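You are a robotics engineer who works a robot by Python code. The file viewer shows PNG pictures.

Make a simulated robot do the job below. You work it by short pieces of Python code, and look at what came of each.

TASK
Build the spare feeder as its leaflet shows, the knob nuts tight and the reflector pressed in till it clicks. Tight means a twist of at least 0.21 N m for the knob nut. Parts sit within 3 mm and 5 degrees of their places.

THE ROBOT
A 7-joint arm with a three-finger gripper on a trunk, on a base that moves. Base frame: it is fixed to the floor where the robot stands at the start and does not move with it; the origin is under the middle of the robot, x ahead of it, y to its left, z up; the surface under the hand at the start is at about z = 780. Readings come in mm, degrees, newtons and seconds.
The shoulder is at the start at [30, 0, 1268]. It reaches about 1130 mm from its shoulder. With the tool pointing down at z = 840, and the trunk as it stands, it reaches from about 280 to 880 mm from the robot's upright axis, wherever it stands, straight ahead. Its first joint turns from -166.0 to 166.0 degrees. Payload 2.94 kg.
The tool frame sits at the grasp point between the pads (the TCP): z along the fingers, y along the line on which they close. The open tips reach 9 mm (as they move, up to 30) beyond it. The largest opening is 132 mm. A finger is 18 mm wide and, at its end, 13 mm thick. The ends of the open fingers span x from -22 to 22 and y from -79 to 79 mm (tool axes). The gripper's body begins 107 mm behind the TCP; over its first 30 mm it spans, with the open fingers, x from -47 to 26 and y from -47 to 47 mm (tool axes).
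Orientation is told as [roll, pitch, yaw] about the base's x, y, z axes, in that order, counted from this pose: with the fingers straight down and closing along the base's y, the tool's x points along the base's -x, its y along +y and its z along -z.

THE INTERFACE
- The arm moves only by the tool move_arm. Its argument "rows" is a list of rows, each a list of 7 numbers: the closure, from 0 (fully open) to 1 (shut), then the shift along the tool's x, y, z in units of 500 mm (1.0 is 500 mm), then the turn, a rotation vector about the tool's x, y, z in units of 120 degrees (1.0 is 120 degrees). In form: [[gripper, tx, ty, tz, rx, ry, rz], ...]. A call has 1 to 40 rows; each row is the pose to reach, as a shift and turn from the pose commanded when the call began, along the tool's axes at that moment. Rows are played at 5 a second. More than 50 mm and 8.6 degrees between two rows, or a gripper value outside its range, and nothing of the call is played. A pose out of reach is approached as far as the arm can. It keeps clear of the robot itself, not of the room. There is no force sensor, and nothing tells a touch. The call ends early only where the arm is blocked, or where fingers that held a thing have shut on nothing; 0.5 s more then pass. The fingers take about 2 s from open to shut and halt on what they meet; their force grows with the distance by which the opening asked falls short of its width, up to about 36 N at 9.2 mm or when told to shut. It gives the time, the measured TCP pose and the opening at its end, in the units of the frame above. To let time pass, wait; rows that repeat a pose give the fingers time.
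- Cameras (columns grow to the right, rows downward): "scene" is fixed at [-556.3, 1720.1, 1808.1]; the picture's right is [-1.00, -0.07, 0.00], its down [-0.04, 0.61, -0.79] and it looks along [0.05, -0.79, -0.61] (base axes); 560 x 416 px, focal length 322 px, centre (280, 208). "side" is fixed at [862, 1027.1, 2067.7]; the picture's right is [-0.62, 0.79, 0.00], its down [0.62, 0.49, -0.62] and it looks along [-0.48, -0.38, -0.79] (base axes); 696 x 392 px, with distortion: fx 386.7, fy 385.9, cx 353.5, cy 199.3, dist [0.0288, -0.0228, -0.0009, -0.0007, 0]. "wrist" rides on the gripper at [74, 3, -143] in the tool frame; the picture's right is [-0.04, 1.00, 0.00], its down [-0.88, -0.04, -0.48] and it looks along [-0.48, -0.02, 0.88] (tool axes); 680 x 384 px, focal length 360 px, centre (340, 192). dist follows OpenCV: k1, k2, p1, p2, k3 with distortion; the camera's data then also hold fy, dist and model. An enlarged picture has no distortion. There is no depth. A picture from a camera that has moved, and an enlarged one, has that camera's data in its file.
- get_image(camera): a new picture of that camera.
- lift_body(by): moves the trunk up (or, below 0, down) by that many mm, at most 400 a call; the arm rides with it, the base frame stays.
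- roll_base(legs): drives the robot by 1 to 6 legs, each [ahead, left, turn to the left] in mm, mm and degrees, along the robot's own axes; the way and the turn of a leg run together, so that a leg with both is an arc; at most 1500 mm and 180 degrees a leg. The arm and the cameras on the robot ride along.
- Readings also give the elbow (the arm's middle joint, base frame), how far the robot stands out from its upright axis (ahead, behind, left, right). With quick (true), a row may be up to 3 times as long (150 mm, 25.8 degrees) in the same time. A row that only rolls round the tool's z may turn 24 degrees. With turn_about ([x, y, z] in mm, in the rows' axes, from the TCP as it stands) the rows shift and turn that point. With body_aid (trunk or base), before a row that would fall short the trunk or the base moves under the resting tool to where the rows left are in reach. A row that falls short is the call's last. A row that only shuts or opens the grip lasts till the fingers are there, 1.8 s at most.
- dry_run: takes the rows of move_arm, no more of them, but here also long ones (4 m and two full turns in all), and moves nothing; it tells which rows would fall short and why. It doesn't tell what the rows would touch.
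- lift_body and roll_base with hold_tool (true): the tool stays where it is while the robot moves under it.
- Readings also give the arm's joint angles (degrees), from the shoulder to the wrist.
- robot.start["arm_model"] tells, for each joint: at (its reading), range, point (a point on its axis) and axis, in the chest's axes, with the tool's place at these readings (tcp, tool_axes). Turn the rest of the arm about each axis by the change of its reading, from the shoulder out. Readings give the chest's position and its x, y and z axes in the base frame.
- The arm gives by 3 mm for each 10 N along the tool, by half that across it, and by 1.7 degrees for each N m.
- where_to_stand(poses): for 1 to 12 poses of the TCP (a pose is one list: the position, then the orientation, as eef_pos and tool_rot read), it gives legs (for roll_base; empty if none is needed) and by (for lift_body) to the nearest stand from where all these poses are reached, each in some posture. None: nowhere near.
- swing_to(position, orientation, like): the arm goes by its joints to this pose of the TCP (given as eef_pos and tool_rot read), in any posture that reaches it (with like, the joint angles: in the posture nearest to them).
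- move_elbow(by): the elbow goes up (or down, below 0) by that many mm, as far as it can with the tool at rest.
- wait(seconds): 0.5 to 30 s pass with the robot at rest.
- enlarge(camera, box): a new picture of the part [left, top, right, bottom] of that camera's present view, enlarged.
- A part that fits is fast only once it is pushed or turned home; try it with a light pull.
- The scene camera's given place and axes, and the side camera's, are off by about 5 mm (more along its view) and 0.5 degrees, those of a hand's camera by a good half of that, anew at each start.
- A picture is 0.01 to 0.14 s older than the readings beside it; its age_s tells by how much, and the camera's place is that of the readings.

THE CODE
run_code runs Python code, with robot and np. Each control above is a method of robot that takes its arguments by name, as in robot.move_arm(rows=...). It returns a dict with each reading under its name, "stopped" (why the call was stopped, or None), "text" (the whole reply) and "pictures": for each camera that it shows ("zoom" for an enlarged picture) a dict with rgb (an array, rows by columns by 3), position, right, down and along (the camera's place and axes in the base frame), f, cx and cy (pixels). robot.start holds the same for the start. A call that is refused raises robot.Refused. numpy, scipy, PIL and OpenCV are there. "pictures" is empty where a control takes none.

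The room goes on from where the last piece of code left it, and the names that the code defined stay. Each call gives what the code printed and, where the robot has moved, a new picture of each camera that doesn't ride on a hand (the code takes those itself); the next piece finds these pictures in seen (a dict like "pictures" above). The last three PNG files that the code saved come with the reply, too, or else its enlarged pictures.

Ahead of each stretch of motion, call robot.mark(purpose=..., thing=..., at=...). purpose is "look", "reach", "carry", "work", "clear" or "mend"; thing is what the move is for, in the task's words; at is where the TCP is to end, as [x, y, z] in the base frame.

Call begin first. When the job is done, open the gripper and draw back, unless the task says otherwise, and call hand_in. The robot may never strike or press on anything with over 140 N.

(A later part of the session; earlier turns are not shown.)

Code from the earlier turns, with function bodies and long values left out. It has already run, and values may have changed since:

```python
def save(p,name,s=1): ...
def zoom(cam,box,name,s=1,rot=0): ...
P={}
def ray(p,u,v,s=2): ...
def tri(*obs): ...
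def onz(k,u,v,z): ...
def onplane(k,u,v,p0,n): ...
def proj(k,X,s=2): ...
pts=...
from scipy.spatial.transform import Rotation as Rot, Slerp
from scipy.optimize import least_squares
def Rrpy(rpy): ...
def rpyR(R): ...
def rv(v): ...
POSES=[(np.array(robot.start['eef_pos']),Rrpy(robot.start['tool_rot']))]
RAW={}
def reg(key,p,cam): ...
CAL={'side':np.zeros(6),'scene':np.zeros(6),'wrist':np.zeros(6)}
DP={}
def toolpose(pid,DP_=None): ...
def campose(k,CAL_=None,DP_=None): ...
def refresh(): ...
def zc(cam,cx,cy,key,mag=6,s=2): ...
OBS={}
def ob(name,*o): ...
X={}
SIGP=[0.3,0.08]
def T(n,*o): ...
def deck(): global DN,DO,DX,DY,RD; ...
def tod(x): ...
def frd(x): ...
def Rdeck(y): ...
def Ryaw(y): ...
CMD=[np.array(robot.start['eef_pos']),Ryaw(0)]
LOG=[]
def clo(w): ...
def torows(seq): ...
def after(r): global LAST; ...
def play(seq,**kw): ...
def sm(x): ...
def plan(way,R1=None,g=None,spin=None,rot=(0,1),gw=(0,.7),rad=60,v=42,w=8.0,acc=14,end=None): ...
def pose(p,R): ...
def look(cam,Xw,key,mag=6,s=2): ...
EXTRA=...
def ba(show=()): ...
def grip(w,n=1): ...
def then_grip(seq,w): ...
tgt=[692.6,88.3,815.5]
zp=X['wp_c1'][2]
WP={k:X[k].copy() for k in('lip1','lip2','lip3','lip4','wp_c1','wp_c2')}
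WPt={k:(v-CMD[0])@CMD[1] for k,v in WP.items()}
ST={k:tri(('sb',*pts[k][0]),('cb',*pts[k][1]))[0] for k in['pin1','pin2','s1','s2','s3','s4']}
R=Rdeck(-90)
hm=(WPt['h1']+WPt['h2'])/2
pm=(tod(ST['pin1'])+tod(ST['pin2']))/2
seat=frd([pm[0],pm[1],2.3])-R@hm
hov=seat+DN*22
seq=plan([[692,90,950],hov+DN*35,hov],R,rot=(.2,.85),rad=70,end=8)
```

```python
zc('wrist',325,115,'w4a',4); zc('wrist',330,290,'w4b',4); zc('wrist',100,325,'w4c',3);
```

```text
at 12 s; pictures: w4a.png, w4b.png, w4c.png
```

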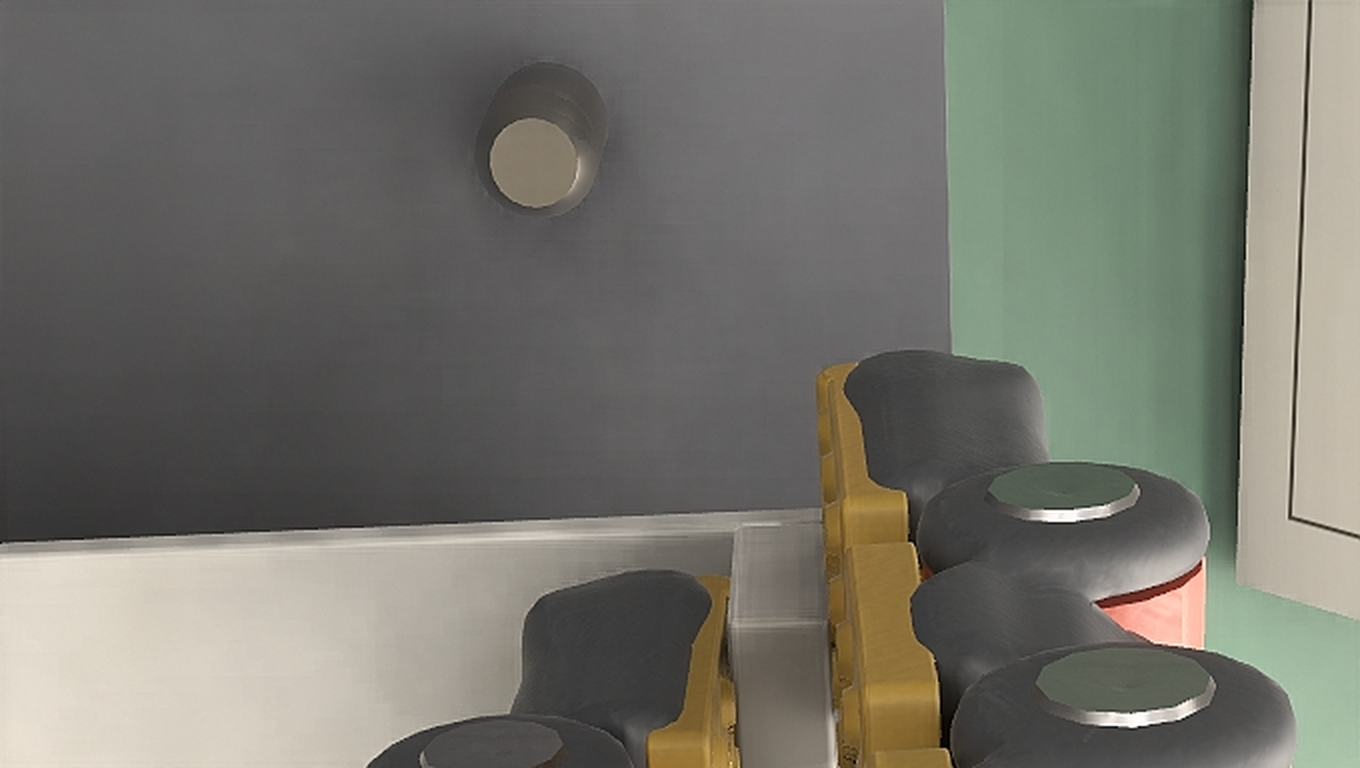

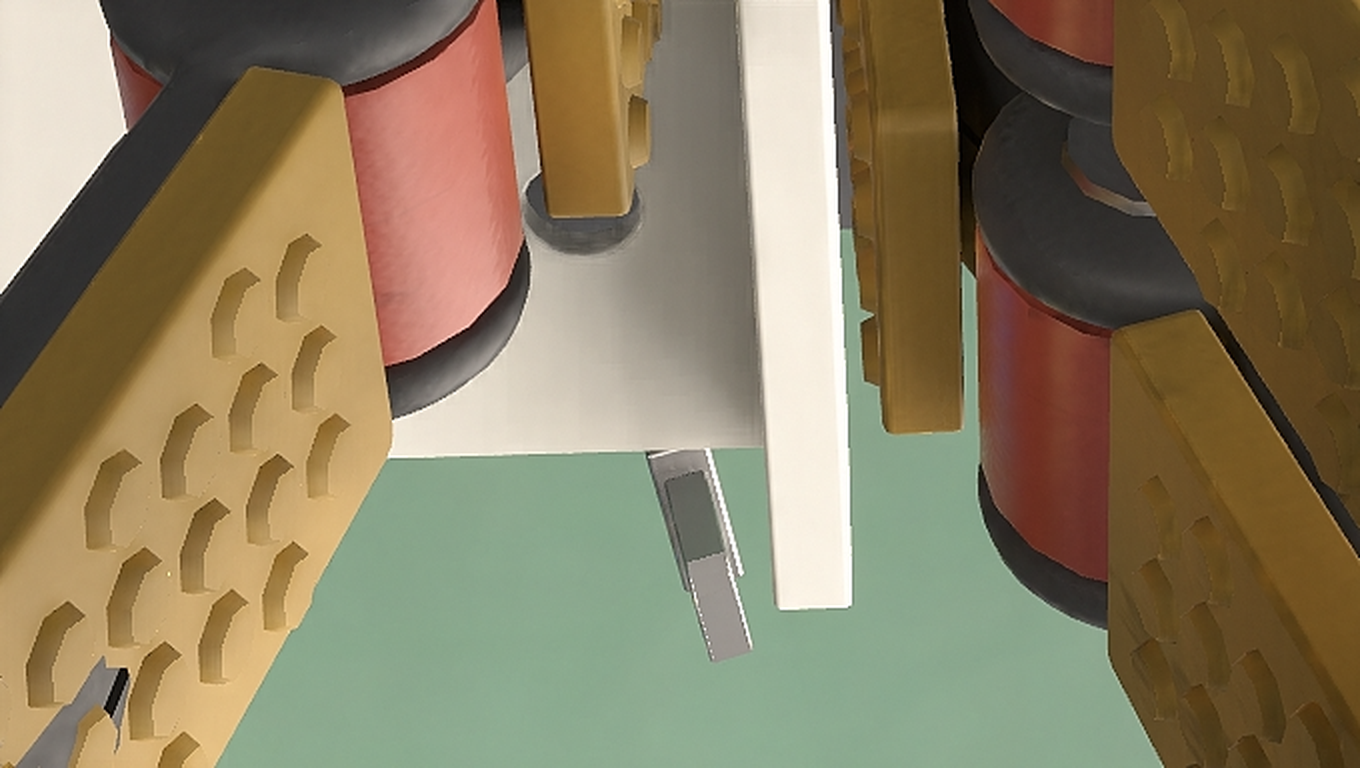

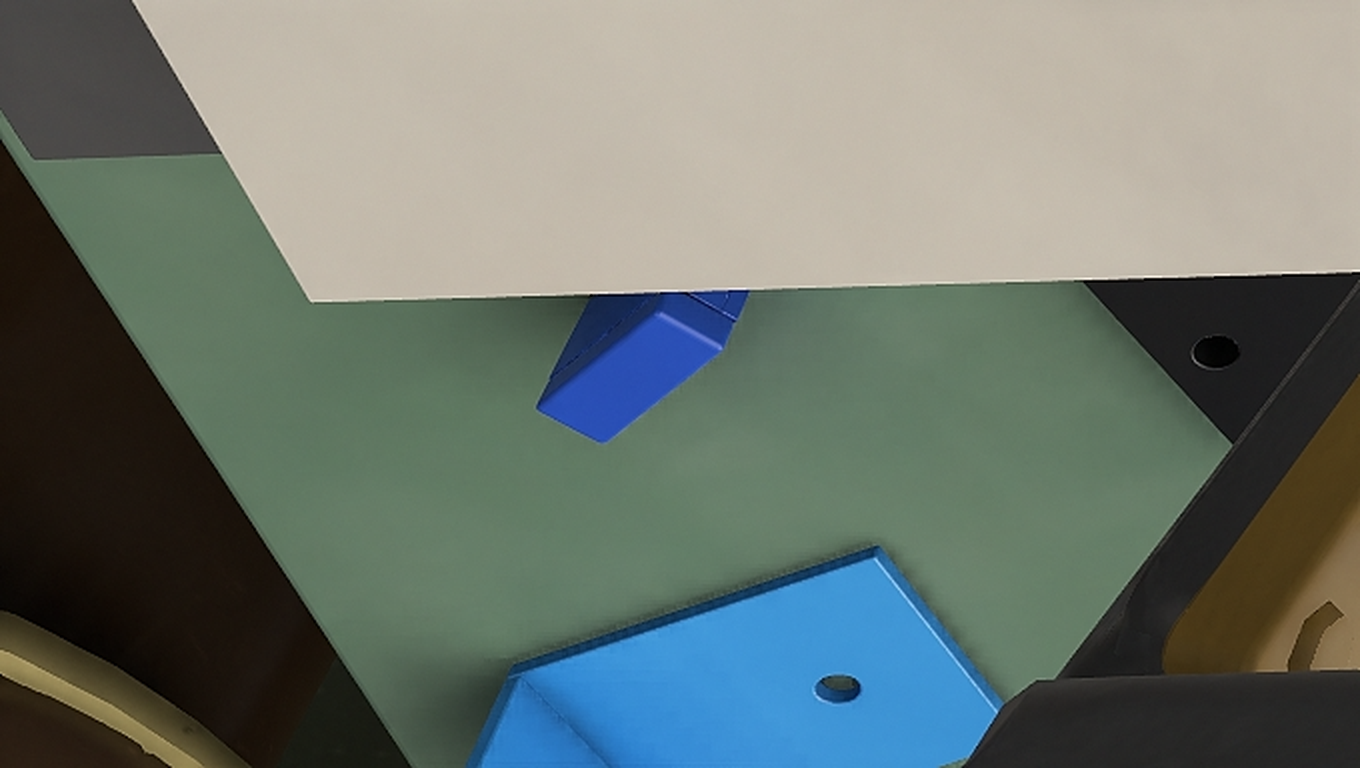

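```python
SIGP[:]=[1.1,0.13]
ob('pin2',('w4a',533.5,162.5),('sb',508,454),('cb',318,305),('s4a',604,482))
ob('cA',('w4c',35,159)); ob('b2_h',('w4c',837,689)); ob('b2_c2',('w4c',875,557),('s2',1017,628),('cp',594,557))
ob('bk_h',('w4c',1216,352),('sb',434,111),('cb',801,253))
ob('T_wp_c2',('w4c',311,302),('c4a',935,327)); ob('T_wp_c1',('s4a',1017,171),('c4a',783,457))
ob('T_wp_l4',('w4b',778,609),('c4a',542,173)); ob('T_wp_h2',('w4b',583,211),('c4a',539,240))
ba(('T_','pin','lip','wp','c','hole')); deck()
def fitpose(model,obs,R=np.eye(3),t=np.zeros(3),prior=None):
    """model: name->xyz; obs: (name,key,u,v). returns world pose of the model frame"""
    def res(x,raw=False):
        Q=rv(x[3:])@R; e=np.array([proj(k,Q@model[n]+t+x[:3])-[u,v] for n,k,u,v in obs])
        if raw: return e
        e=(e/np.array([max(1.2,RAW[k]['f']/800) if RAW[k]['cam']=='wrist' else 1.5 for n,k,u,v in obs])[:,None]).ravel()
        return e if prior is None else np.r_[e,R.T@x[:3]/prior[:3],R.T@x[3:]/prior[3:]]
    s=least_squares(res,np.zeros(6),loss='soft_l1',f_scale=2.5); e=res(s.x,True)
    print('fit d',R.T@s.x[:3],R.T@s.x[3:],'sd',np.sqrt(np.diag(np.linalg.inv(s.jac.T@s.jac))),'res',np.abs(e).max(1))
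    return rv(s.x[3:])@R,t+s.x[:3]
zp=X['wp_c1'][2]
WP={k:X[k].copy() for k in('lip1','lip2','lip3','lip4','wp_c1','wp_c2')}
WP['h1']=onz('w2a',604,213,zp);WP['h2']=onz('w2a',633,566,zp)
c=(WP['lip1']+WP['lip2']+WP['lip3']+WP['lip4'])/4+[0,0,15.4]
WPt={k:(v-c)@Ryaw(-10.3) for k,v in WP.items()}
tp,tR=toolpose(4); print('tool',tp-CMD[0],Rot.from_matrix(tR@CMD[1].T).as_rotvec(degrees=True))
Q,t=fitpose(WPt,[('lip1','w4a',830,622),('lip2','w4a',728,625),('lip3','w4b',852,607),('lip4','w4b',778,609),('wp_c2','w4c',311,302),('h2','w4b',583,211),('wp_c2','c4a',935,327),('wp_c1','c4a',783,457),('wp_c1','s4a',1017,171),('h1','c4a',446,308),('h2','c4a',539,240)],tR,tp)
for k in WPt: w=Q@WPt[k]+t; print(k,'tool',(w-tp)@tR,'deck',tod(w))
ST={k:tri(('sb',*pts[k][0]),('cb',*pts[k][1]))[0] for k in['pin1','pin2','s1','s2','s3','s4']}
print({k:tod(v) for k,v in ST.items()},tod(X['pin2']))
```

```text
rms 36.91
side [-1.55  0.84  4.71  0.2  -0.31  0.  ] sd [3.71 3.5  5.72 0.13 0.15 0.14]
scene [-0.19  0.95 -6.72 -0.45 -0.21  0.02] sd [4.41 3.85 7.2  0.08 0.14 0.15]
wrist [11.56 -7.09  4.58 -1.14 -0.53 -0.14] sd [4.06 2.88 2.5  0.22 0.17 0.18]
  big cA sb [-3.15  1.18]
  big cA w4c [-48.32  -0.82]
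  big st1 cp [-0.57  2.51]
  big b2_h cp [-0.33  2.59]
  big lf1 w2 [ 0.57 -4.3 ]
  big T_30da c2a [ 3.18 -1.96]
  big pin2 w4a [12.17 -0.66]
  big pin2 sb [  3.17 -14.72]
  big pin2 cb [21.67 -0.93]
  big pin2 s4a [  4.25 -19.73]
  big bk_h w4c [  2.49 -12.95]
  big bk_h sb [69.26  1.25]
  big bk_h cb [ 21.44 -24.94]
  big T_wp_c2 w4c [  5.36 -45.31]
  big T_wp_c2 c4a [-235.03  -60.78]
  big T_wp_c1 s4a [-339.    79.3]
  big T_wp_c1 c4a [-209.28 -136.71]
  big T_wp_l4 w4b [-6.19  1.49]
  big T_wp_l4 c4a [-38.58   5.73]
  big T_wp_h2 w4b [-8.97 43.45]
  big T_wp_h2 c4a [-25.4  -10.39]
dp 0 [ 2.28 -4.6   3.71 -0.05  0.06 -0.38]
dp 2 [ 3.06 -6.22  5.53  0.06  0.38 -0.36]
dp 4 [-14.7  -10.09 -14.55  -0.24   0.46  -0.12]
cA [389.98 266.07 816.87] sd [3.07 3.86 2.91]
cB [428.02 491.66 817.11] sd [3.01 3.67 2.91]
cC [678.93 451.64 874.15] sd [3.11 3.58 2.96]
cD [640.72 225.97 873.97] sd [3.11 3.75 2.96]
hole [620.97 249.81 869.05] sd [3.09 3.71 2.96]
wp_c1 [602.97 -95.26 782.51] sd [3.38 4.36 3.15]
wp_c2 [ 714.14 -115.22  782.7 ] sd [3.48 4.43 3.17]
lip1 [638.56 103.1  801.06] sd [3.22 3.98 3.17]
lip2 [637.53  97.66 800.95] sd [3.23 3.99 3.17]
lip3 [749.22  82.7  800.97] sd [3.34 4.03 3.17]
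lip4 [748.21  77.44 800.87] sd [3.34 4.04 3.18]
T_30sa [14.06 -6.67 33.66] sd [3.07 4.14 2.35]
T_30sb [-3.97 -6.68 33.67] sd [3.09 4.14 2.37]
T_30da [27.11 23.24 34.05] sd [3.04 4.1  2.37]
pin2 [628.36 355.5  879.12] sd [3.17 3.89 3.21]
T_wp_c2 [ -29.69 -111.47  -28.12] sd [78.26 91.84 77.91]
T_wp_c1 [ -6.89 -59.66   5.79] sd [485.37 269.3  387.63]
T_wp_l4 [-57.42   7.8  -17.64] sd [10.76  4.19  9.76]
T_wp_h2 [-44.01  -3.88  -1.63] sd [10.83  4.47 10.16]
deck [534.42 358.84 845.52] [ -0.06 -12.66  -9.07]
tool [-16.17 -10.14 -17.29] [-0.18  0.52 -0.21]
fit d [-39.09   9.55  -1.71] [-0.07  1.3  -0.65] sd [0.09 0.52 1.08 0.46 0.15 0.22] res [ 1.75  0.97 12.04 14.59  6.12  8.83 30.59 34.22  8.42 35.56 34.1 ]
lip1 tool [17.51 11.79 12.31] deck [113.8   -9.91  29.91]
lip2 tool [17.49  6.25 12.42] deck [108.25  -9.9   29.91]
lip3 tool [-94.98  12.78  14.96] deck [ 114.02 -122.42   27.91]
lip4 tool [-94.99   7.43  15.06] deck [ 108.66 -122.39   27.91]
wp_c1 tool [  15.2  -189.7    31.12] deck [-88.03 -11.02  14.91]
wp_c2 tool [ -97.71 -188.18   33.49] deck [ -87.27 -123.95   13.18]
h1 tool [-8.07 -7.81 31.46] deck [ 93.67 -35.47  11.29]
h2 tool [-70.12  -7.22  32.87] deck [ 93.84 -97.53  10.23]
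{'pin1': array([103.36, -43.93,  13.11]), 'pin2': array([103.72,  17.85,  13.52]), 's1': array([71.96, 87.98, 20.92]), 's2': array([-36.92,  87.67,  20.89]), 's3': array([-108.42,   18.44,   21.22]), 's4': array([-109.15,  -43.08,   21.14])} [98.39 11.51 12.34]
at 12 s; pictures: none, as the robot has not moved
```

```python
del OBS['bk_h']
def triT(n):
    A=np.zeros((3,3));b=np.zeros(3)
    for k,uv in OBS[n].items():
        o,d=ray(P[k],*uv)
        if n.startswith('T_'): p,R=toolpose(RAW[k]['pid']); o=(o-p)@R; d=d@R
        M=np.eye(3)-np.outer(d,d);A+=M;b+=M@o
    return np.linalg.solve(A,b)
_ba=ba
def ba(show=()):
    for n in OBS:
        if len(OBS[n])>1:
            try: X[n]=triT(n)
            except Exception: pass
    _ba(show)
CAL.update(side=np.array([-3.09,.54,1.41,.3,-.23,-.12]),scene=np.array([.37,2.3,-3.7,-.31,-.2,-.13]),wrist=np.array([2.13,3.17,1.49,-.15,-.23,.29])); DP.clear(); refresh()
ba(('T_','pin','lip','wp','c','hole')); deck()
def wpfit():
    global WPt,Q,t,tp,tR,ST
    zp=X['wp_c1'][2]
    WP={k:X[k].copy() for k in('lip1','lip2','lip3','lip4','wp_c1','wp_c2')}
    WP['h1']=onz('w2a',604,213,zp);WP['h2']=onz('w2a',633,566,zp)
    c=(WP['lip1']+WP['lip2']+WP['lip3']+WP['lip4'])/4+[0,0,15.4]
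    WPt={k:(v-c)@Ryaw(-10.3) for k,v in WP.items()}
    tp,tR=toolpose(4); print('tool',tp-CMD[0],Rot.from_matrix(tR@CMD[1].T).as_rotvec(degrees=True))
    Q,t=fitpose(WPt,[('lip1','w4a',830,622),('lip2','w4a',728,625),('lip3','w4b',852,607),('lip4','w4b',778,609),('wp_c2','w4c',311,302),('h2','w4b',583,211),('wp_c2','c4a',935,327),('wp_c1','c4a',783,457),('wp_c1','s4a',1017,171),('h1','c4a',446,308),('h2','c4a',539,240)],tR,tp-tR[:,0]*44)
    for k in WPt: w=Q@WPt[k]+t; print(k,'tool',(w-tp)@tR,'deck',tod(w))
    ST={k:tri(('sb',*pts[k][0]),('cb',*pts[k][1]))[0] for k in['pin1','pin2','s1','s2','s3','s4']}
    print({k:tod(v) for k,v in ST.items()},tod(X['pin2']))
wpfit()
```

```text
rms 0.71
side [-3.34  0.22  2.11  0.29 -0.24 -0.12] sd [2.77 2.65 3.96 0.1  0.11 0.11]
scene [ 0.04  4.1  -2.07 -0.27 -0.21 -0.09] sd [3.94 3.18 5.13 0.07 0.1  0.12]
wrist [ 2.1   3.2   1.22 -0.17 -0.21  0.24] sd [0.44 0.61 1.13 0.12 0.12 0.14]
  big or_c2 cp [-1.14 -2.73]
dp 0 [ 0.69 -0.69 -0.74  0.03 -0.04 -0.05]
dp 2 [-0.52  0.47  0.34 -0.04  0.02 -0.08]
dp 4 [-0.24  0.2   0.55 -0.01  0.04  0.07]
cA [387.72 265.22 818.09] sd [0.97 1.03 1.26]
cB [425.97 490.79 817.97] sd [1.13 1.33 1.27]
cC [677.7  449.91 872.8 ] sd [1.04 1.12 1.26]
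cD [639.95 223.85 872.71] sd [0.84 0.94 1.25]
hole [620.05 247.93 868.18] sd [0.85 0.97 1.3 ]
wp_c1 [602.23 -96.88 782.81] sd [0.91 0.96 1.31]
wp_c2 [ 713.47 -116.54  782.85] sd [0.93 1.05 1.32]
lip1 [637.66 101.   800.4 ] sd [0.78 0.8  1.33]
lip2 [636.63  95.51 800.28] sd [0.78 0.8  1.33]
lip3 [748.77  80.75 800.33] sd [0.84 0.83 1.33]
lip4 [747.78  75.5  800.25] sd [0.84 0.84 1.34]
T_30sa [  9.05 -15.21  29.35] sd [0.32 0.23 0.77]
T_30sb [ -8.98 -15.29  29.2 ] sd [0.32 0.26 0.85]
T_30da [21.97 15.17 29.79] sd [0.37 0.23 0.87]
pin2 [633.3  358.98 880.18] sd [0.86 0.94 1.27]
T_wp_c2 [-102.23 -197.06   30.79] sd [0.72 0.72 1.15]
T_wp_c1 [   9.08 -196.9    30.94] sd [0.84 0.66 1.32]
T_wp_l4 [-100.79   -2.68   11.46] sd [0.86 0.36 1.28]
T_wp_h2 [-76.03 -16.5   28.68] sd [0.75 0.33 1.29]
deck [532.84 357.44 845.39] [ -0.06 -12.1   -9.27]
tool [-1.7   0.14 -2.19] [ 0.05  0.1  -0.02]
fit d [-1.97  0.18 -3.35] [-0.29  0.61  0.05] sd [0.08 0.17 0.33 0.16 0.08 0.07] res [2.15 2.   1.81 4.12 0.18 3.02 2.14 1.63 4.28 1.18 2.6 ]
lip1 tool [10.64  3.07 11.35] deck [121.68  -2.22  44.16]
lip2 tool [10.68 -2.53 11.5 ] deck [116.08  -2.17  44.03]
lip3 tool [-102.29    2.91   12.62] deck [ 121.4  -115.15   42.83]
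lip4 tool [-102.25   -2.43   12.72] deck [ 116.06 -115.11   42.74]
wp_c1 tool [  10.47 -197.87   29.94] deck [-79.3   -2.18  26.04]
wp_c2 tool [-102.47 -197.42   31.11] deck [ -78.97 -115.13   24.81]
h1 tool [-14.77 -16.73  29.31] deck [101.81 -27.6   26.24]
h2 tool [-76.87 -16.73  29.97] deck [101.75 -89.7   25.55]
{'pin1': array([103.8 , -44.14,  12.86]), 'pin2': array([103.81,  17.64,  13.14]), 's1': array([71.51, 87.72, 20.23]), 's2': array([-37.6 ,  87.16,  19.65]), 's3': array([-108.79,   17.75,   19.74]), 's4': array([-109.14,  -43.78,   19.75])} [103.99  17.69  13.31]
at 12 s; pictures: none, as the robot has not moved
```

```python
for k in RAW:
    r=RAW[k]
    if r['cam']=='wrist':
        p,R=POSES[r['pid']]; print(k,r['pid'],(r['o']-p)@R,Rot.from_matrix(R.T@r['R']).as_rotvec(degrees=True))
print([ (l[2]-l[0]) for l in LOG])
```

```text
w0 0 [  72.95    4.65 -143.96] [-21.86 -22.95  90.37]
w0a 0 [  72.95    4.65 -143.96] [-21.86 -22.95  90.37]
w0b 0 [  72.95    4.65 -143.96] [-21.86 -22.95  90.37]
w0c 0 [  72.95    4.65 -143.96] [-21.86 -22.95  90.37]
w2 2 [  74.76    2.44 -141.97] [-21.86 -22.92  90.42]
w2a 2 [  74.76    2.44 -141.97] [-21.86 -22.92  90.42]
w2b 2 [  74.76    2.44 -141.97] [-21.86 -22.92  90.42]
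w3 3 [  73.42    3.15 -143.06] [-21.95 -22.82  90.35]
w3a 3 [  73.42    3.15 -143.06] [-21.95 -22.82  90.35]
w4 4 [  73.93    3.04 -142.89] [-21.82 -23.02  90.41]
w4a 4 [  73.93    3.04 -142.89] [-21.82 -23.02  90.41]
w4b 4 [  73.93    3.04 -142.89] [-21.82 -23.02  90.41]
w4c 4 [  73.93    3.04 -142.89] [-21.82 -23.02  90.41]
[array([1.1, 2. , 2.3]), array([0.9, 1.4, 3.5]), array([-1.6, -1.1, -2.4]), array([-1.46, -0.06, -2.74])]
at 12 s; pictures: none, as the robot has not moved
```

```python
MO=np.array([74,3,-143.]); MR=rv([-21.87,-22.93,90.39])
sh=np.array([-0.1,1.2,1.6]); old=np.array([0.6,1.7,3.6])
CM={0:(np.array(robot.start['eef_pos'])+sh,Ryaw(0))}
for i,l in enumerate(LOG): CM[i+1]=(l[0]+(sh if i<2 else sh-old),l[1])
CMD[0]=CMD[0]+sh-old
RD_={i:POSES[i] for i in range(len(POSES))}
for i in CM: POSES[i]=CM[i]
_reg=reg; PICP={}
def fixw(k):
    r=RAW[k]; R=r['R']@MR.T; PICP[r['pid']]=(r['o']-R@MO,R); p,R=POSES[r['pid']]; r['o']=p+R@MO; r['R']=R@MR
def reg(key,p,cam):
    _reg(key,p,cam)
    if cam=='wrist': fixw(key)
for k in RAW:
    if RAW[k]['cam']=='wrist': fixw(k)
_after=after
def after(r):
    _after(r); i=len(POSES)-1; RD_[i]=POSES[i]; POSES[i]=(CMD[0].copy(),CMD[1].copy())
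SIGP[:]=[0.6,0.1]; DP.clear(); refresh()
ba(('T_','pin','lip1','wp')); deck(); wpfit()
```

```text
rms 0.72
side [-3.02  2.31  0.04  0.31 -0.2   0.03] sd [2.39 2.55 3.36 0.1  0.09 0.1 ]
scene [-1.59  8.3  -7.94 -0.25 -0.09  0.02] sd [3.71 3.03 4.2  0.06 0.09 0.11]
wrist [ 1.81  2.2   1.98 -0.19 -0.36  0.39] sd [0.41 0.58 1.09 0.11 0.11 0.12]
  big or_c2 cp [-1.21 -2.8 ]
dp 0 [ 0.38 -0.28 -0.64  0.04 -0.03 -0.  ]
dp 2 [ 0.02  0.04  0.57 -0.03  0.03 -0.06]
dp 4 [-0.48  0.18  0.14 -0.01  0.05  0.02]
wp_c1 [601.57 -98.11 781.13] sd [0.69 0.71 1.14]
wp_c2 [ 712.99 -118.2   781.18] sd [0.69 0.78 1.15]
lip1 [637.58 100.15 798.64] sd [0.54 0.54 1.15]
T_30sa [  8.95 -15.26  29.08] sd [0.31 0.23 0.78]
T_30sb [ -9.05 -15.4   28.91] sd [0.31 0.26 0.86]
T_30da [21.74 15.1  29.53] sd [0.35 0.22 0.88]
pin2 [633.85 359.02 878.7 ] sd [0.59 0.66 1.16]
T_wp_c2 [-101.5  -198.4    32.42] sd [0.66 0.63 1.11]
T_wp_c1 [  10.11 -197.83   32.6 ] sd [0.8  0.6  1.26]
T_wp_l4 [-100.82   -3.47   13.14] sd [0.77 0.32 1.21]
T_wp_h2 [-75.9  -17.27  30.42] sd [0.67 0.3  1.22]
deck [533.14 357.66 843.76] [ -0.07 -12.14  -9.4 ]
tool [-0.48  0.18  0.14] [-0.01  0.05  0.02]
fit d [-1.57 -0.47 -1.89] [-0.38  0.53  0.06] sd [0.08 0.17 0.33 0.15 0.07 0.07] res [2.13 2.27 1.75 3.65 0.31 2.69 2.08 1.8  4.06 0.81 2.  ]
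lip1 tool [11.09  2.63 12.88] deck [122.01  -2.18  44.39]
lip2 tool [11.15 -2.96 13.03] deck [116.41  -2.13  44.26]
lip3 tool [-102.01    2.12   14.01] deck [ 121.73 -115.27   43.23]
lip4 tool [-101.94   -3.24   14.13] deck [ 116.37 -115.22   43.12]
wp_c1 tool [  11.47 -198.74   31.72] deck [-79.41  -2.21  25.97]
wp_c2 tool [-101.74 -198.72   32.71] deck [ -79.15 -115.42   24.95]
h1 tool [-14.32 -17.26  30.76] deck [102.13 -27.63  26.55]
h2 tool [-76.45 -17.46  31.33] deck [102.06 -89.76  25.96]
{'pin1': array([104.02, -44.24,  12.9 ]), 'pin2': array([104.05,  17.71,  13.18]), 's1': array([71.71, 87.97, 20.28]), 's2': array([-37.63,  87.4 ,  19.69]), 's3': array([-109.  ,   17.8 ,   19.77]), 's4': array([-109.38,  -43.89,   19.79])} [104.27  17.77  13.34]
at 12 s; pictures: none, as the robot has not moved
```

```python
def about(pt,Rw,dst):
    """tool pose so that the held point pt (world) goes to dst, turned by Rw"""
    return dst+Rw@(CMD[0]-pt), Rw@CMD[1]
hm=Q@(WPt['h1']+WPt['h2'])/2+t
p1,R1=about(hm,rv(-0.5*DX),frd([104.15,-13.22,19]))
robot.mark(purpose='carry',thing='white plate of the spare feeder',at=list(p1-DN*16.5))
relQ,relt=tR.T@Q,(t-tp)@tR
play(plan([p1+DN*5,p1],R1,rad=20,acc=10,end=6))
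zc('wrist',330,290,'w5b',4); zc('wrist',340,192,'w5',1); look('scene',frd([30,0,10]),'c5a');
Q5,t5=CMD[1]@relQ,CMD[1]@relt+CMD[0]
for k in WPt: print(k,proj('c5a',Q5@WPt[k]+t5))
print(proj('w5b',X['hole']),proj('w5b',X['cD']),proj('w5b',ST['pin1']),proj('w5',ST['s1']))
```

```text
pid 5 t 13.7 pos [645.8 372.6 918.7] rot [11.8, -0.6, -99.5] w 6.0 | err [-0.02  0.72  1.06] [-0.01  0.27 -0.09] j [-34.4, 33.9, 29.1, 70.3, -14.0, 38.9, 144.1] stopped None
lip1 [281.22 357.39]
lip2 [292.98 361.51]
lip3 [462.84 229.36]
lip4 [473.54 233.07]
wp_c1 [713.29 528.05]
wp_c2 [872.52 391.12]
h1 [373.31 372.42]
h2 [470.92 301.18]
[657.15 494.2 ] [924.42 638.45] [578.95 158.38] [438.08  83.97]
at 14 s; pictures: scene, side, w5b.png, w5.png, c5a.png
```

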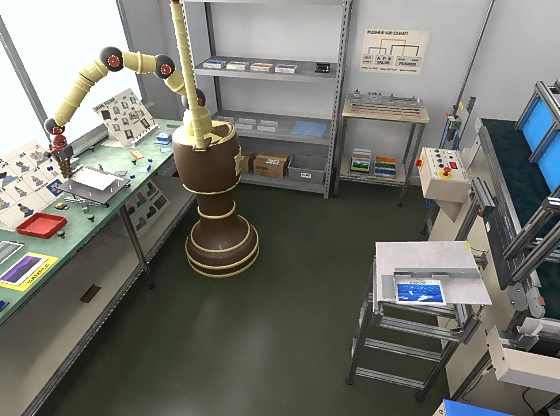

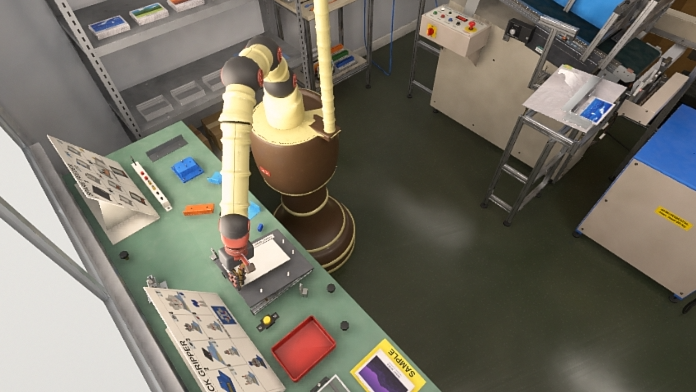

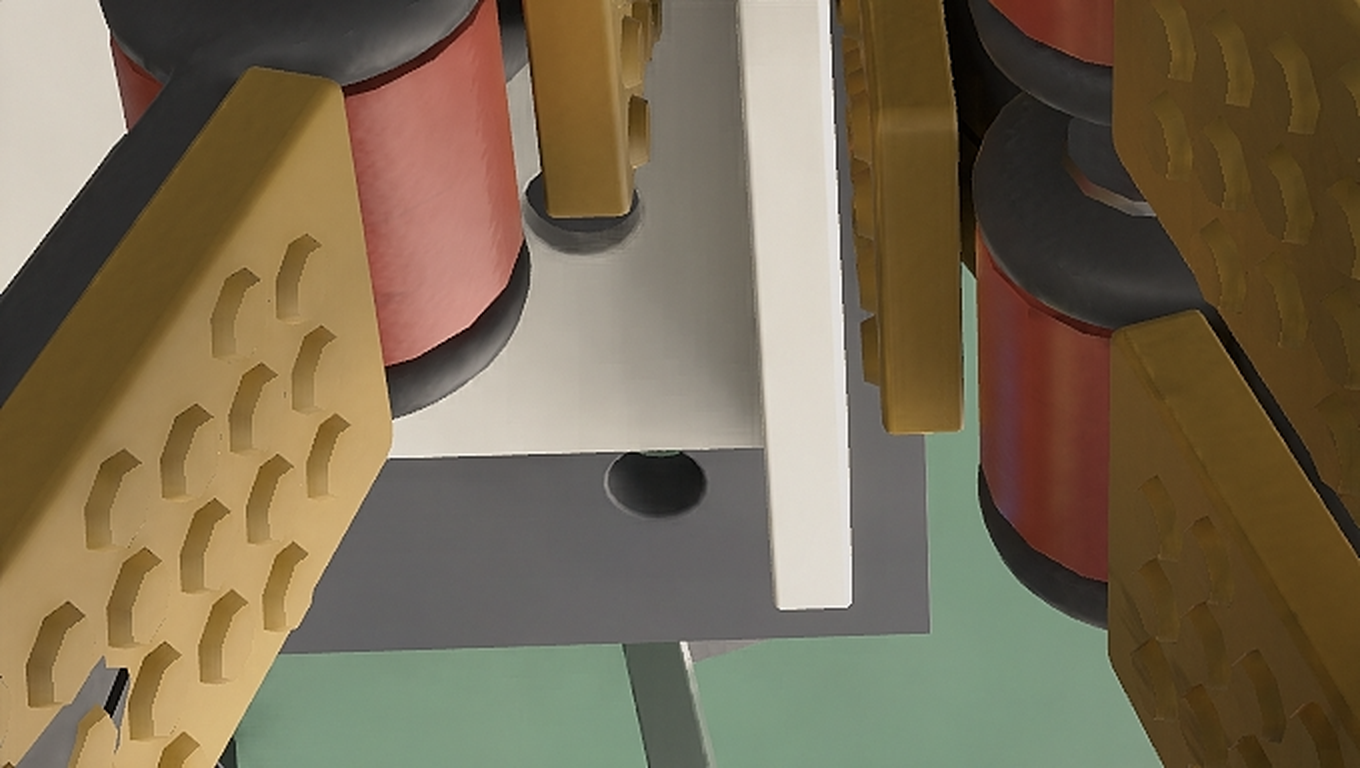

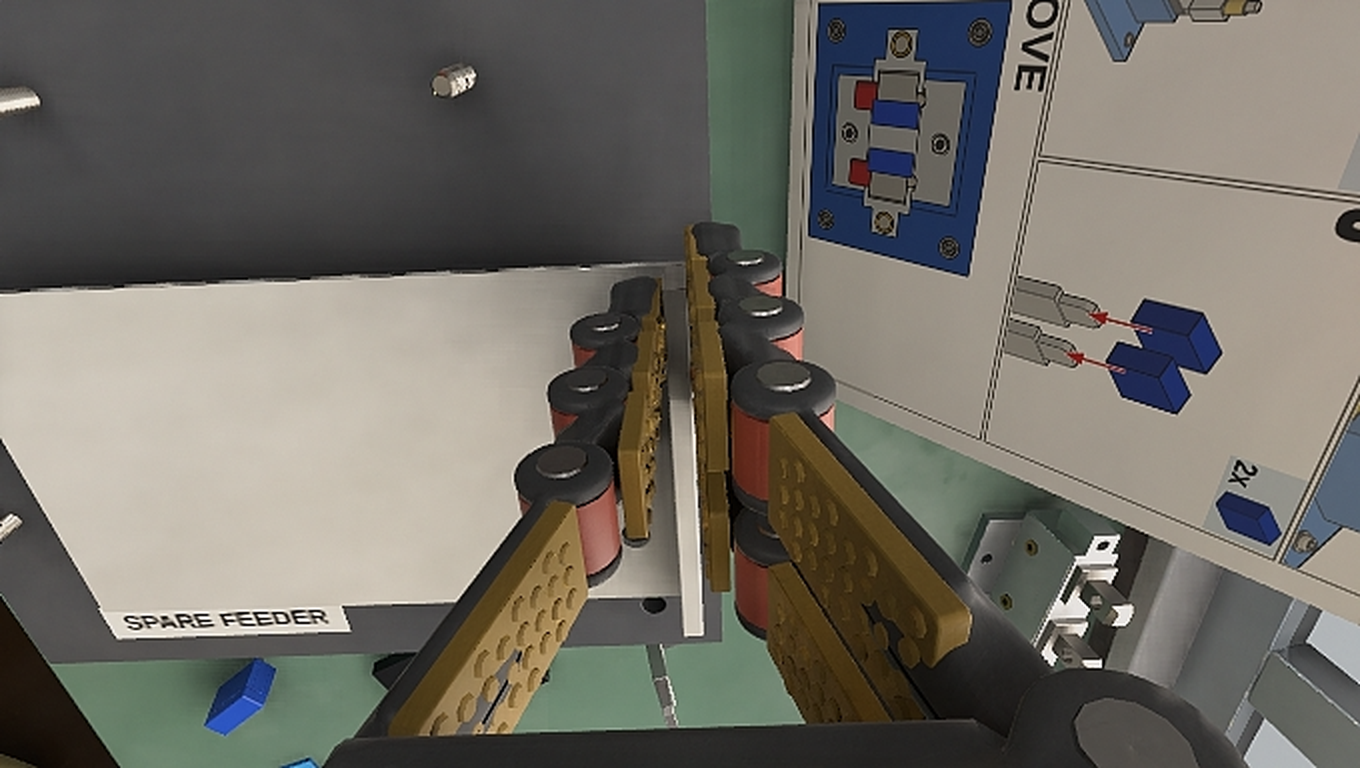

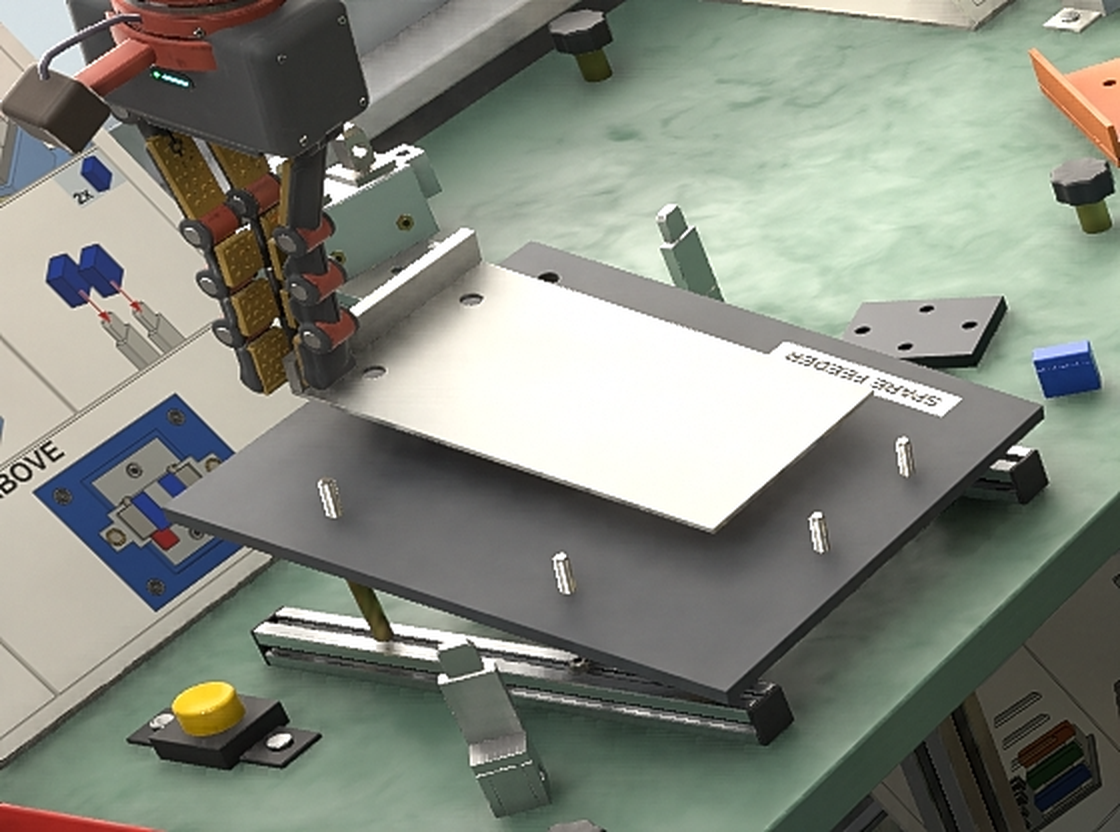

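```python
zc('wrist',228,45,'w5a',6); zc('wrist',90,300,'w5c',3); look('side',frd([-20,60,10]),'s5a',6);
```

```text
at 14 s; pictures: w5a.png, w5c.png, s5a.png
```

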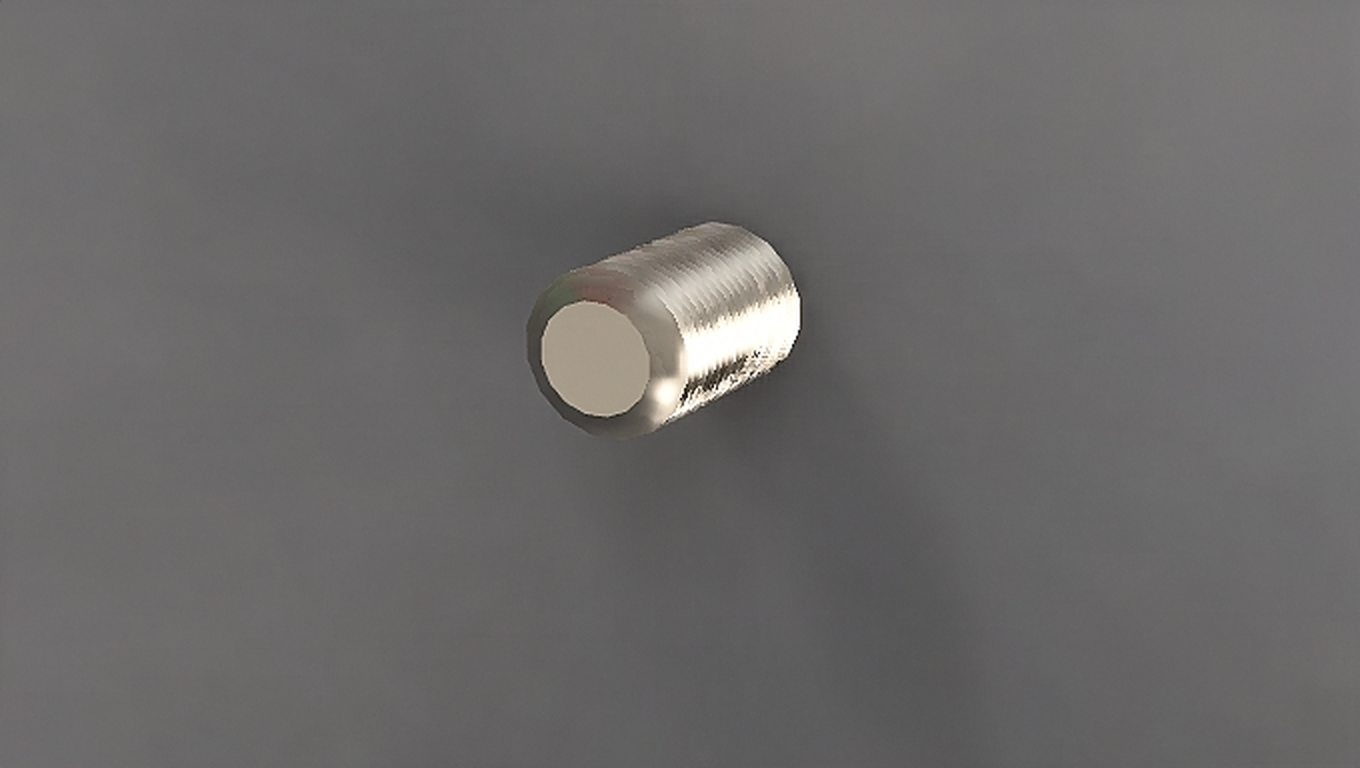

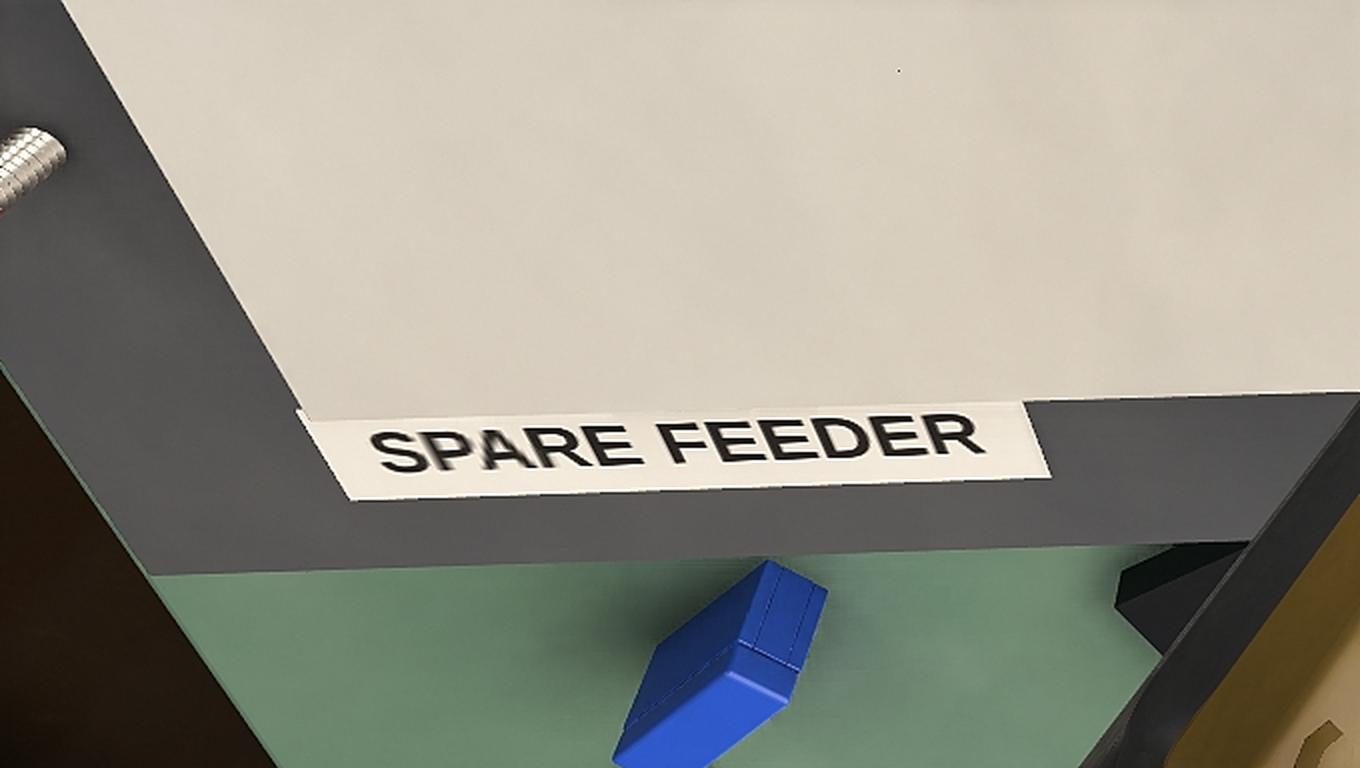

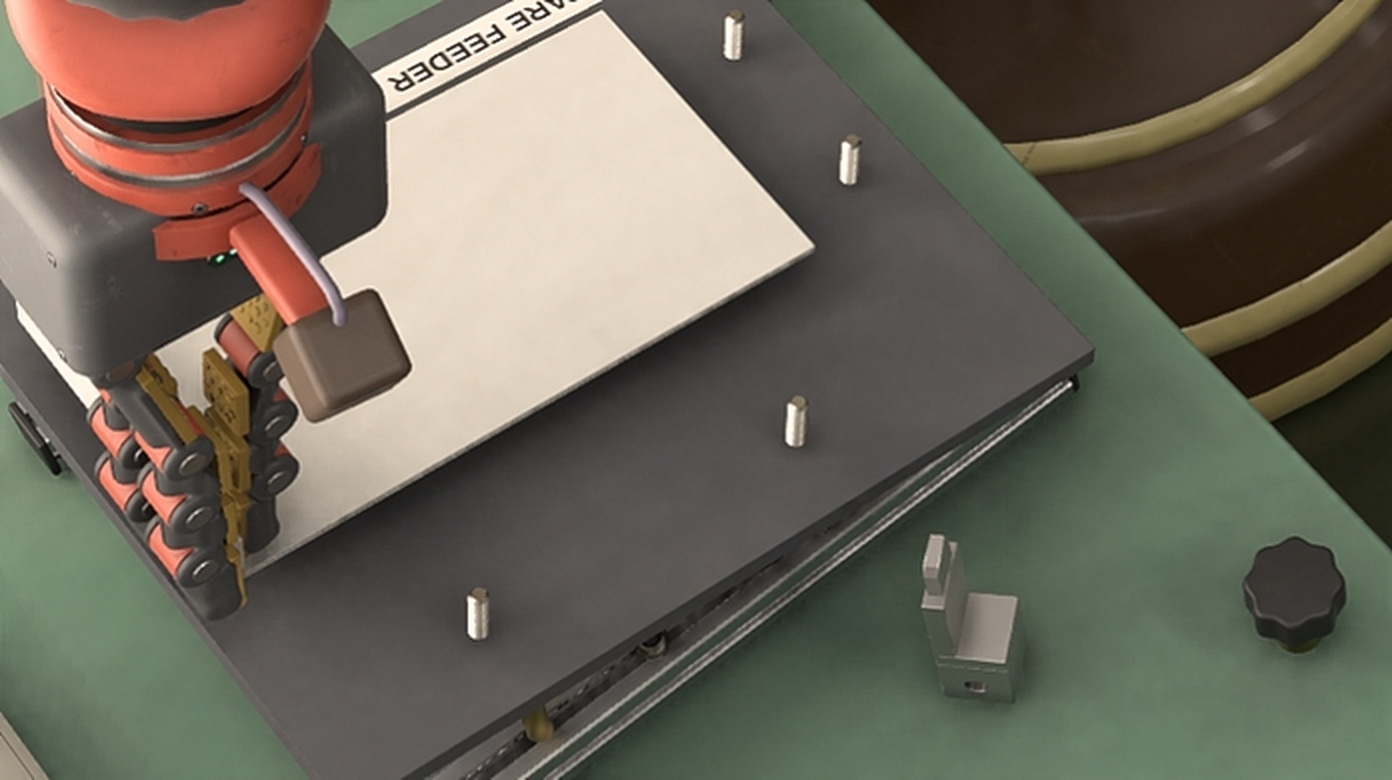

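```python
ob('hole',('w5b',656,484));ob('cD',('w5b',930,633));ob('cA',('w5c',151,576))
ob('s1',('w5a',596,358),('s5a',479.5,593),('sb',667,519));ob('s2',('s5a',798,401),('sb',881.5,390),('cb',502,477))
ob('s3',('s5a',852,140),('sb',918,213),('cb',757,437));ob('s4',('s5a',736,15),('sb',840,129),('cb',843,362)); ob('pin1',('sb',431,358),('cb',415,235))
ob('lb1',('w5c',351,500),('sb',750,88),('cb',902,321));ob('lb2',('w5c',1051,477),('sb',586,173),('cb',724,264))
ob('T_wp_c1',('s5a',815,245),('c5a',713,528));ob('T_wp_c2',('s5a',602,11));ob('T_wp_h2',('c5a',471,300))
ba(('T_wp','s','pin')); deck(); wpfit()
relQ,relt=tR.T@Q,(t-tp)@tR
p5,R5=toolpose(5); Q5,t5=R5@relQ,R5@relt+p5
for k in ('h1','h2','wp_c1','wp_c2'): print(k,tod(Q5@WPt[k]+t5))
print({k:tod(X[k]) for k in ST})
```

```text
rms 0.69
side [-3.27  3.7   0.55  0.33 -0.2   0.08] sd [2.1  2.35 3.01 0.09 0.08 0.09]
scene [-2.04  8.89 -8.66 -0.25 -0.07  0.04] sd [3.61 2.85 3.95 0.06 0.09 0.1 ]
wrist [ 1.79  2.33  1.8  -0.16 -0.36  0.41] sd [0.39 0.56 1.07 0.1  0.1  0.11]
  big or_c2 cp [-1.3  -2.79]
dp 0 [ 0.36 -0.31 -0.82  0.03 -0.03 -0.02]
dp 2 [ 0.09  0.03  0.42 -0.02  0.02 -0.08]
dp 4 [-0.18  0.09  0.12  0.02  0.06  0.03]
dp 5 [-0.36  0.11  0.31 -0.03 -0.01  0.02]
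st1 [ 564.58 -191.53  809.92] sd [0.77 0.72 1.18]
st2 [ 513.44 -488.83  809.92] sd [1.14 1.27 1.2 ]
pin2 [634.15 358.93 878.42] sd [0.47 0.59 1.14]
T_wp_c2 [-101.59 -198.62   32.48] sd [0.62 0.57 1.08]
T_wp_c1 [  10.98 -198.06   32.52] sd [0.72 0.54 1.15]
T_wp_l4 [-101.04   -3.5    13.25] sd [0.73 0.3  1.18]
T_wp_h2 [-76.27 -17.35  30.79] sd [0.56 0.28 1.13]
s1 [612.59 433.24 877.63] sd [0.54 0.66 1.43]
s2 [507.09 450.91 854.99] sd [0.64 0.82 1.17]
s3 [427.05 393.51 839.88] sd [0.68 0.85 1.19]
s4 [416.55 332.64 839.9 ] sd [0.67 0.82 1.19]
pin1 [623.79 297.87 878.09] sd [0.55 0.73 1.16]
deck [533.41 357.63 843.59] [ -0.08 -12.14  -9.41]
tool [-11.23 -44.43   7.22] [ 0.51 -0.02  0.14]
fit d [-1.66 -0.49 -1.78] [-0.37  0.45  0.07] sd [0.08 0.17 0.33 0.16 0.08 0.08] res [2.01 2.62 1.72 3.3  0.26 2.51 1.66 1.48 3.88 0.84 2.01]
lip1 tool [10.99  2.63 13.07] deck [122.07  -2.3   44.33]
lip2 tool [11.05 -2.97 13.23] deck [116.47  -2.26  44.19]
lip3 tool [-102.14    2.06   14.02] deck [ 121.77 -115.43   43.25]
lip4 tool [-102.07   -3.3    14.14] deck [ 116.41 -115.37   43.15]
wp_c1 tool [  11.46 -198.81   31.88] deck [-79.42  -2.29  25.99]
wp_c2 tool [-101.75 -198.83   32.71] deck [ -79.16 -115.5    25.04]
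h1 tool [-14.44 -17.29  30.91] deck [102.18 -27.76  26.51]
h2 tool [-76.6  -17.52  31.4 ] deck [102.09 -89.92  25.96]
{'pin1': array([103.98, -44.19,  12.87]), 'pin2': array([104.03,  17.76,  13.14]), 's1': array([71.74, 88.01, 20.22]), 's2': array([-37.58,  87.42,  19.54]), 's3': array([-109.  ,   17.82,   19.58]), 's4': array([-109.41,  -43.88,   19.61])} [104.27  17.73  13.22]
h1 [104.13  17.68  19.22]
h2 [104.04 -44.49  19.25]
wp_c1 [-77.46  43.15  18.22]
wp_c2 [-77.22 -70.06  18.34]
{'pin1': array([103.97, -44.2 ,  12.86]), 'pin2': array([104.27,  17.73,  13.22]), 's1': array([71.44, 87.51, 19.58]), 's2': array([-37.9 ,  87.69,  19.94]), 's3': array([-109.1 ,   17.98,   19.7 ]), 's4': array([-109.49,  -43.79,   19.71])}
at 14 s; pictures: none, as the robot has not moved
```

```python
p1=CMD[0]-DN*16.4+DY*0.15
robot.mark(purpose='carry',thing='white plate of the spare feeder',at=list(p1))
play(plan([p1],v=5,acc=3,end=2))
zc('wrist',330,290,'w6b',4); look('scene',frd([30,0,10]),'c6a');
print(proj('w6b',X['hole']),proj('w6b',X['cD']),proj('w6b',X['pin1']))
```

```text
pid 6 t 15.0 pos [649.2 371.1 903.3] rot [11.9, -0.3, -99.4] w 6.0 | err [-0.04 -0.34  1.69] [0.27 0.13 0.01] j [-34.0, 35.5, 29.2, 69.3, -13.7, 38.0, 143.7] stopped None
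[647.52 632.45] [935.99 783.25] [569.05 300.64]
at 15 s; pictures: scene, side, w6b.png, c6a.png
```

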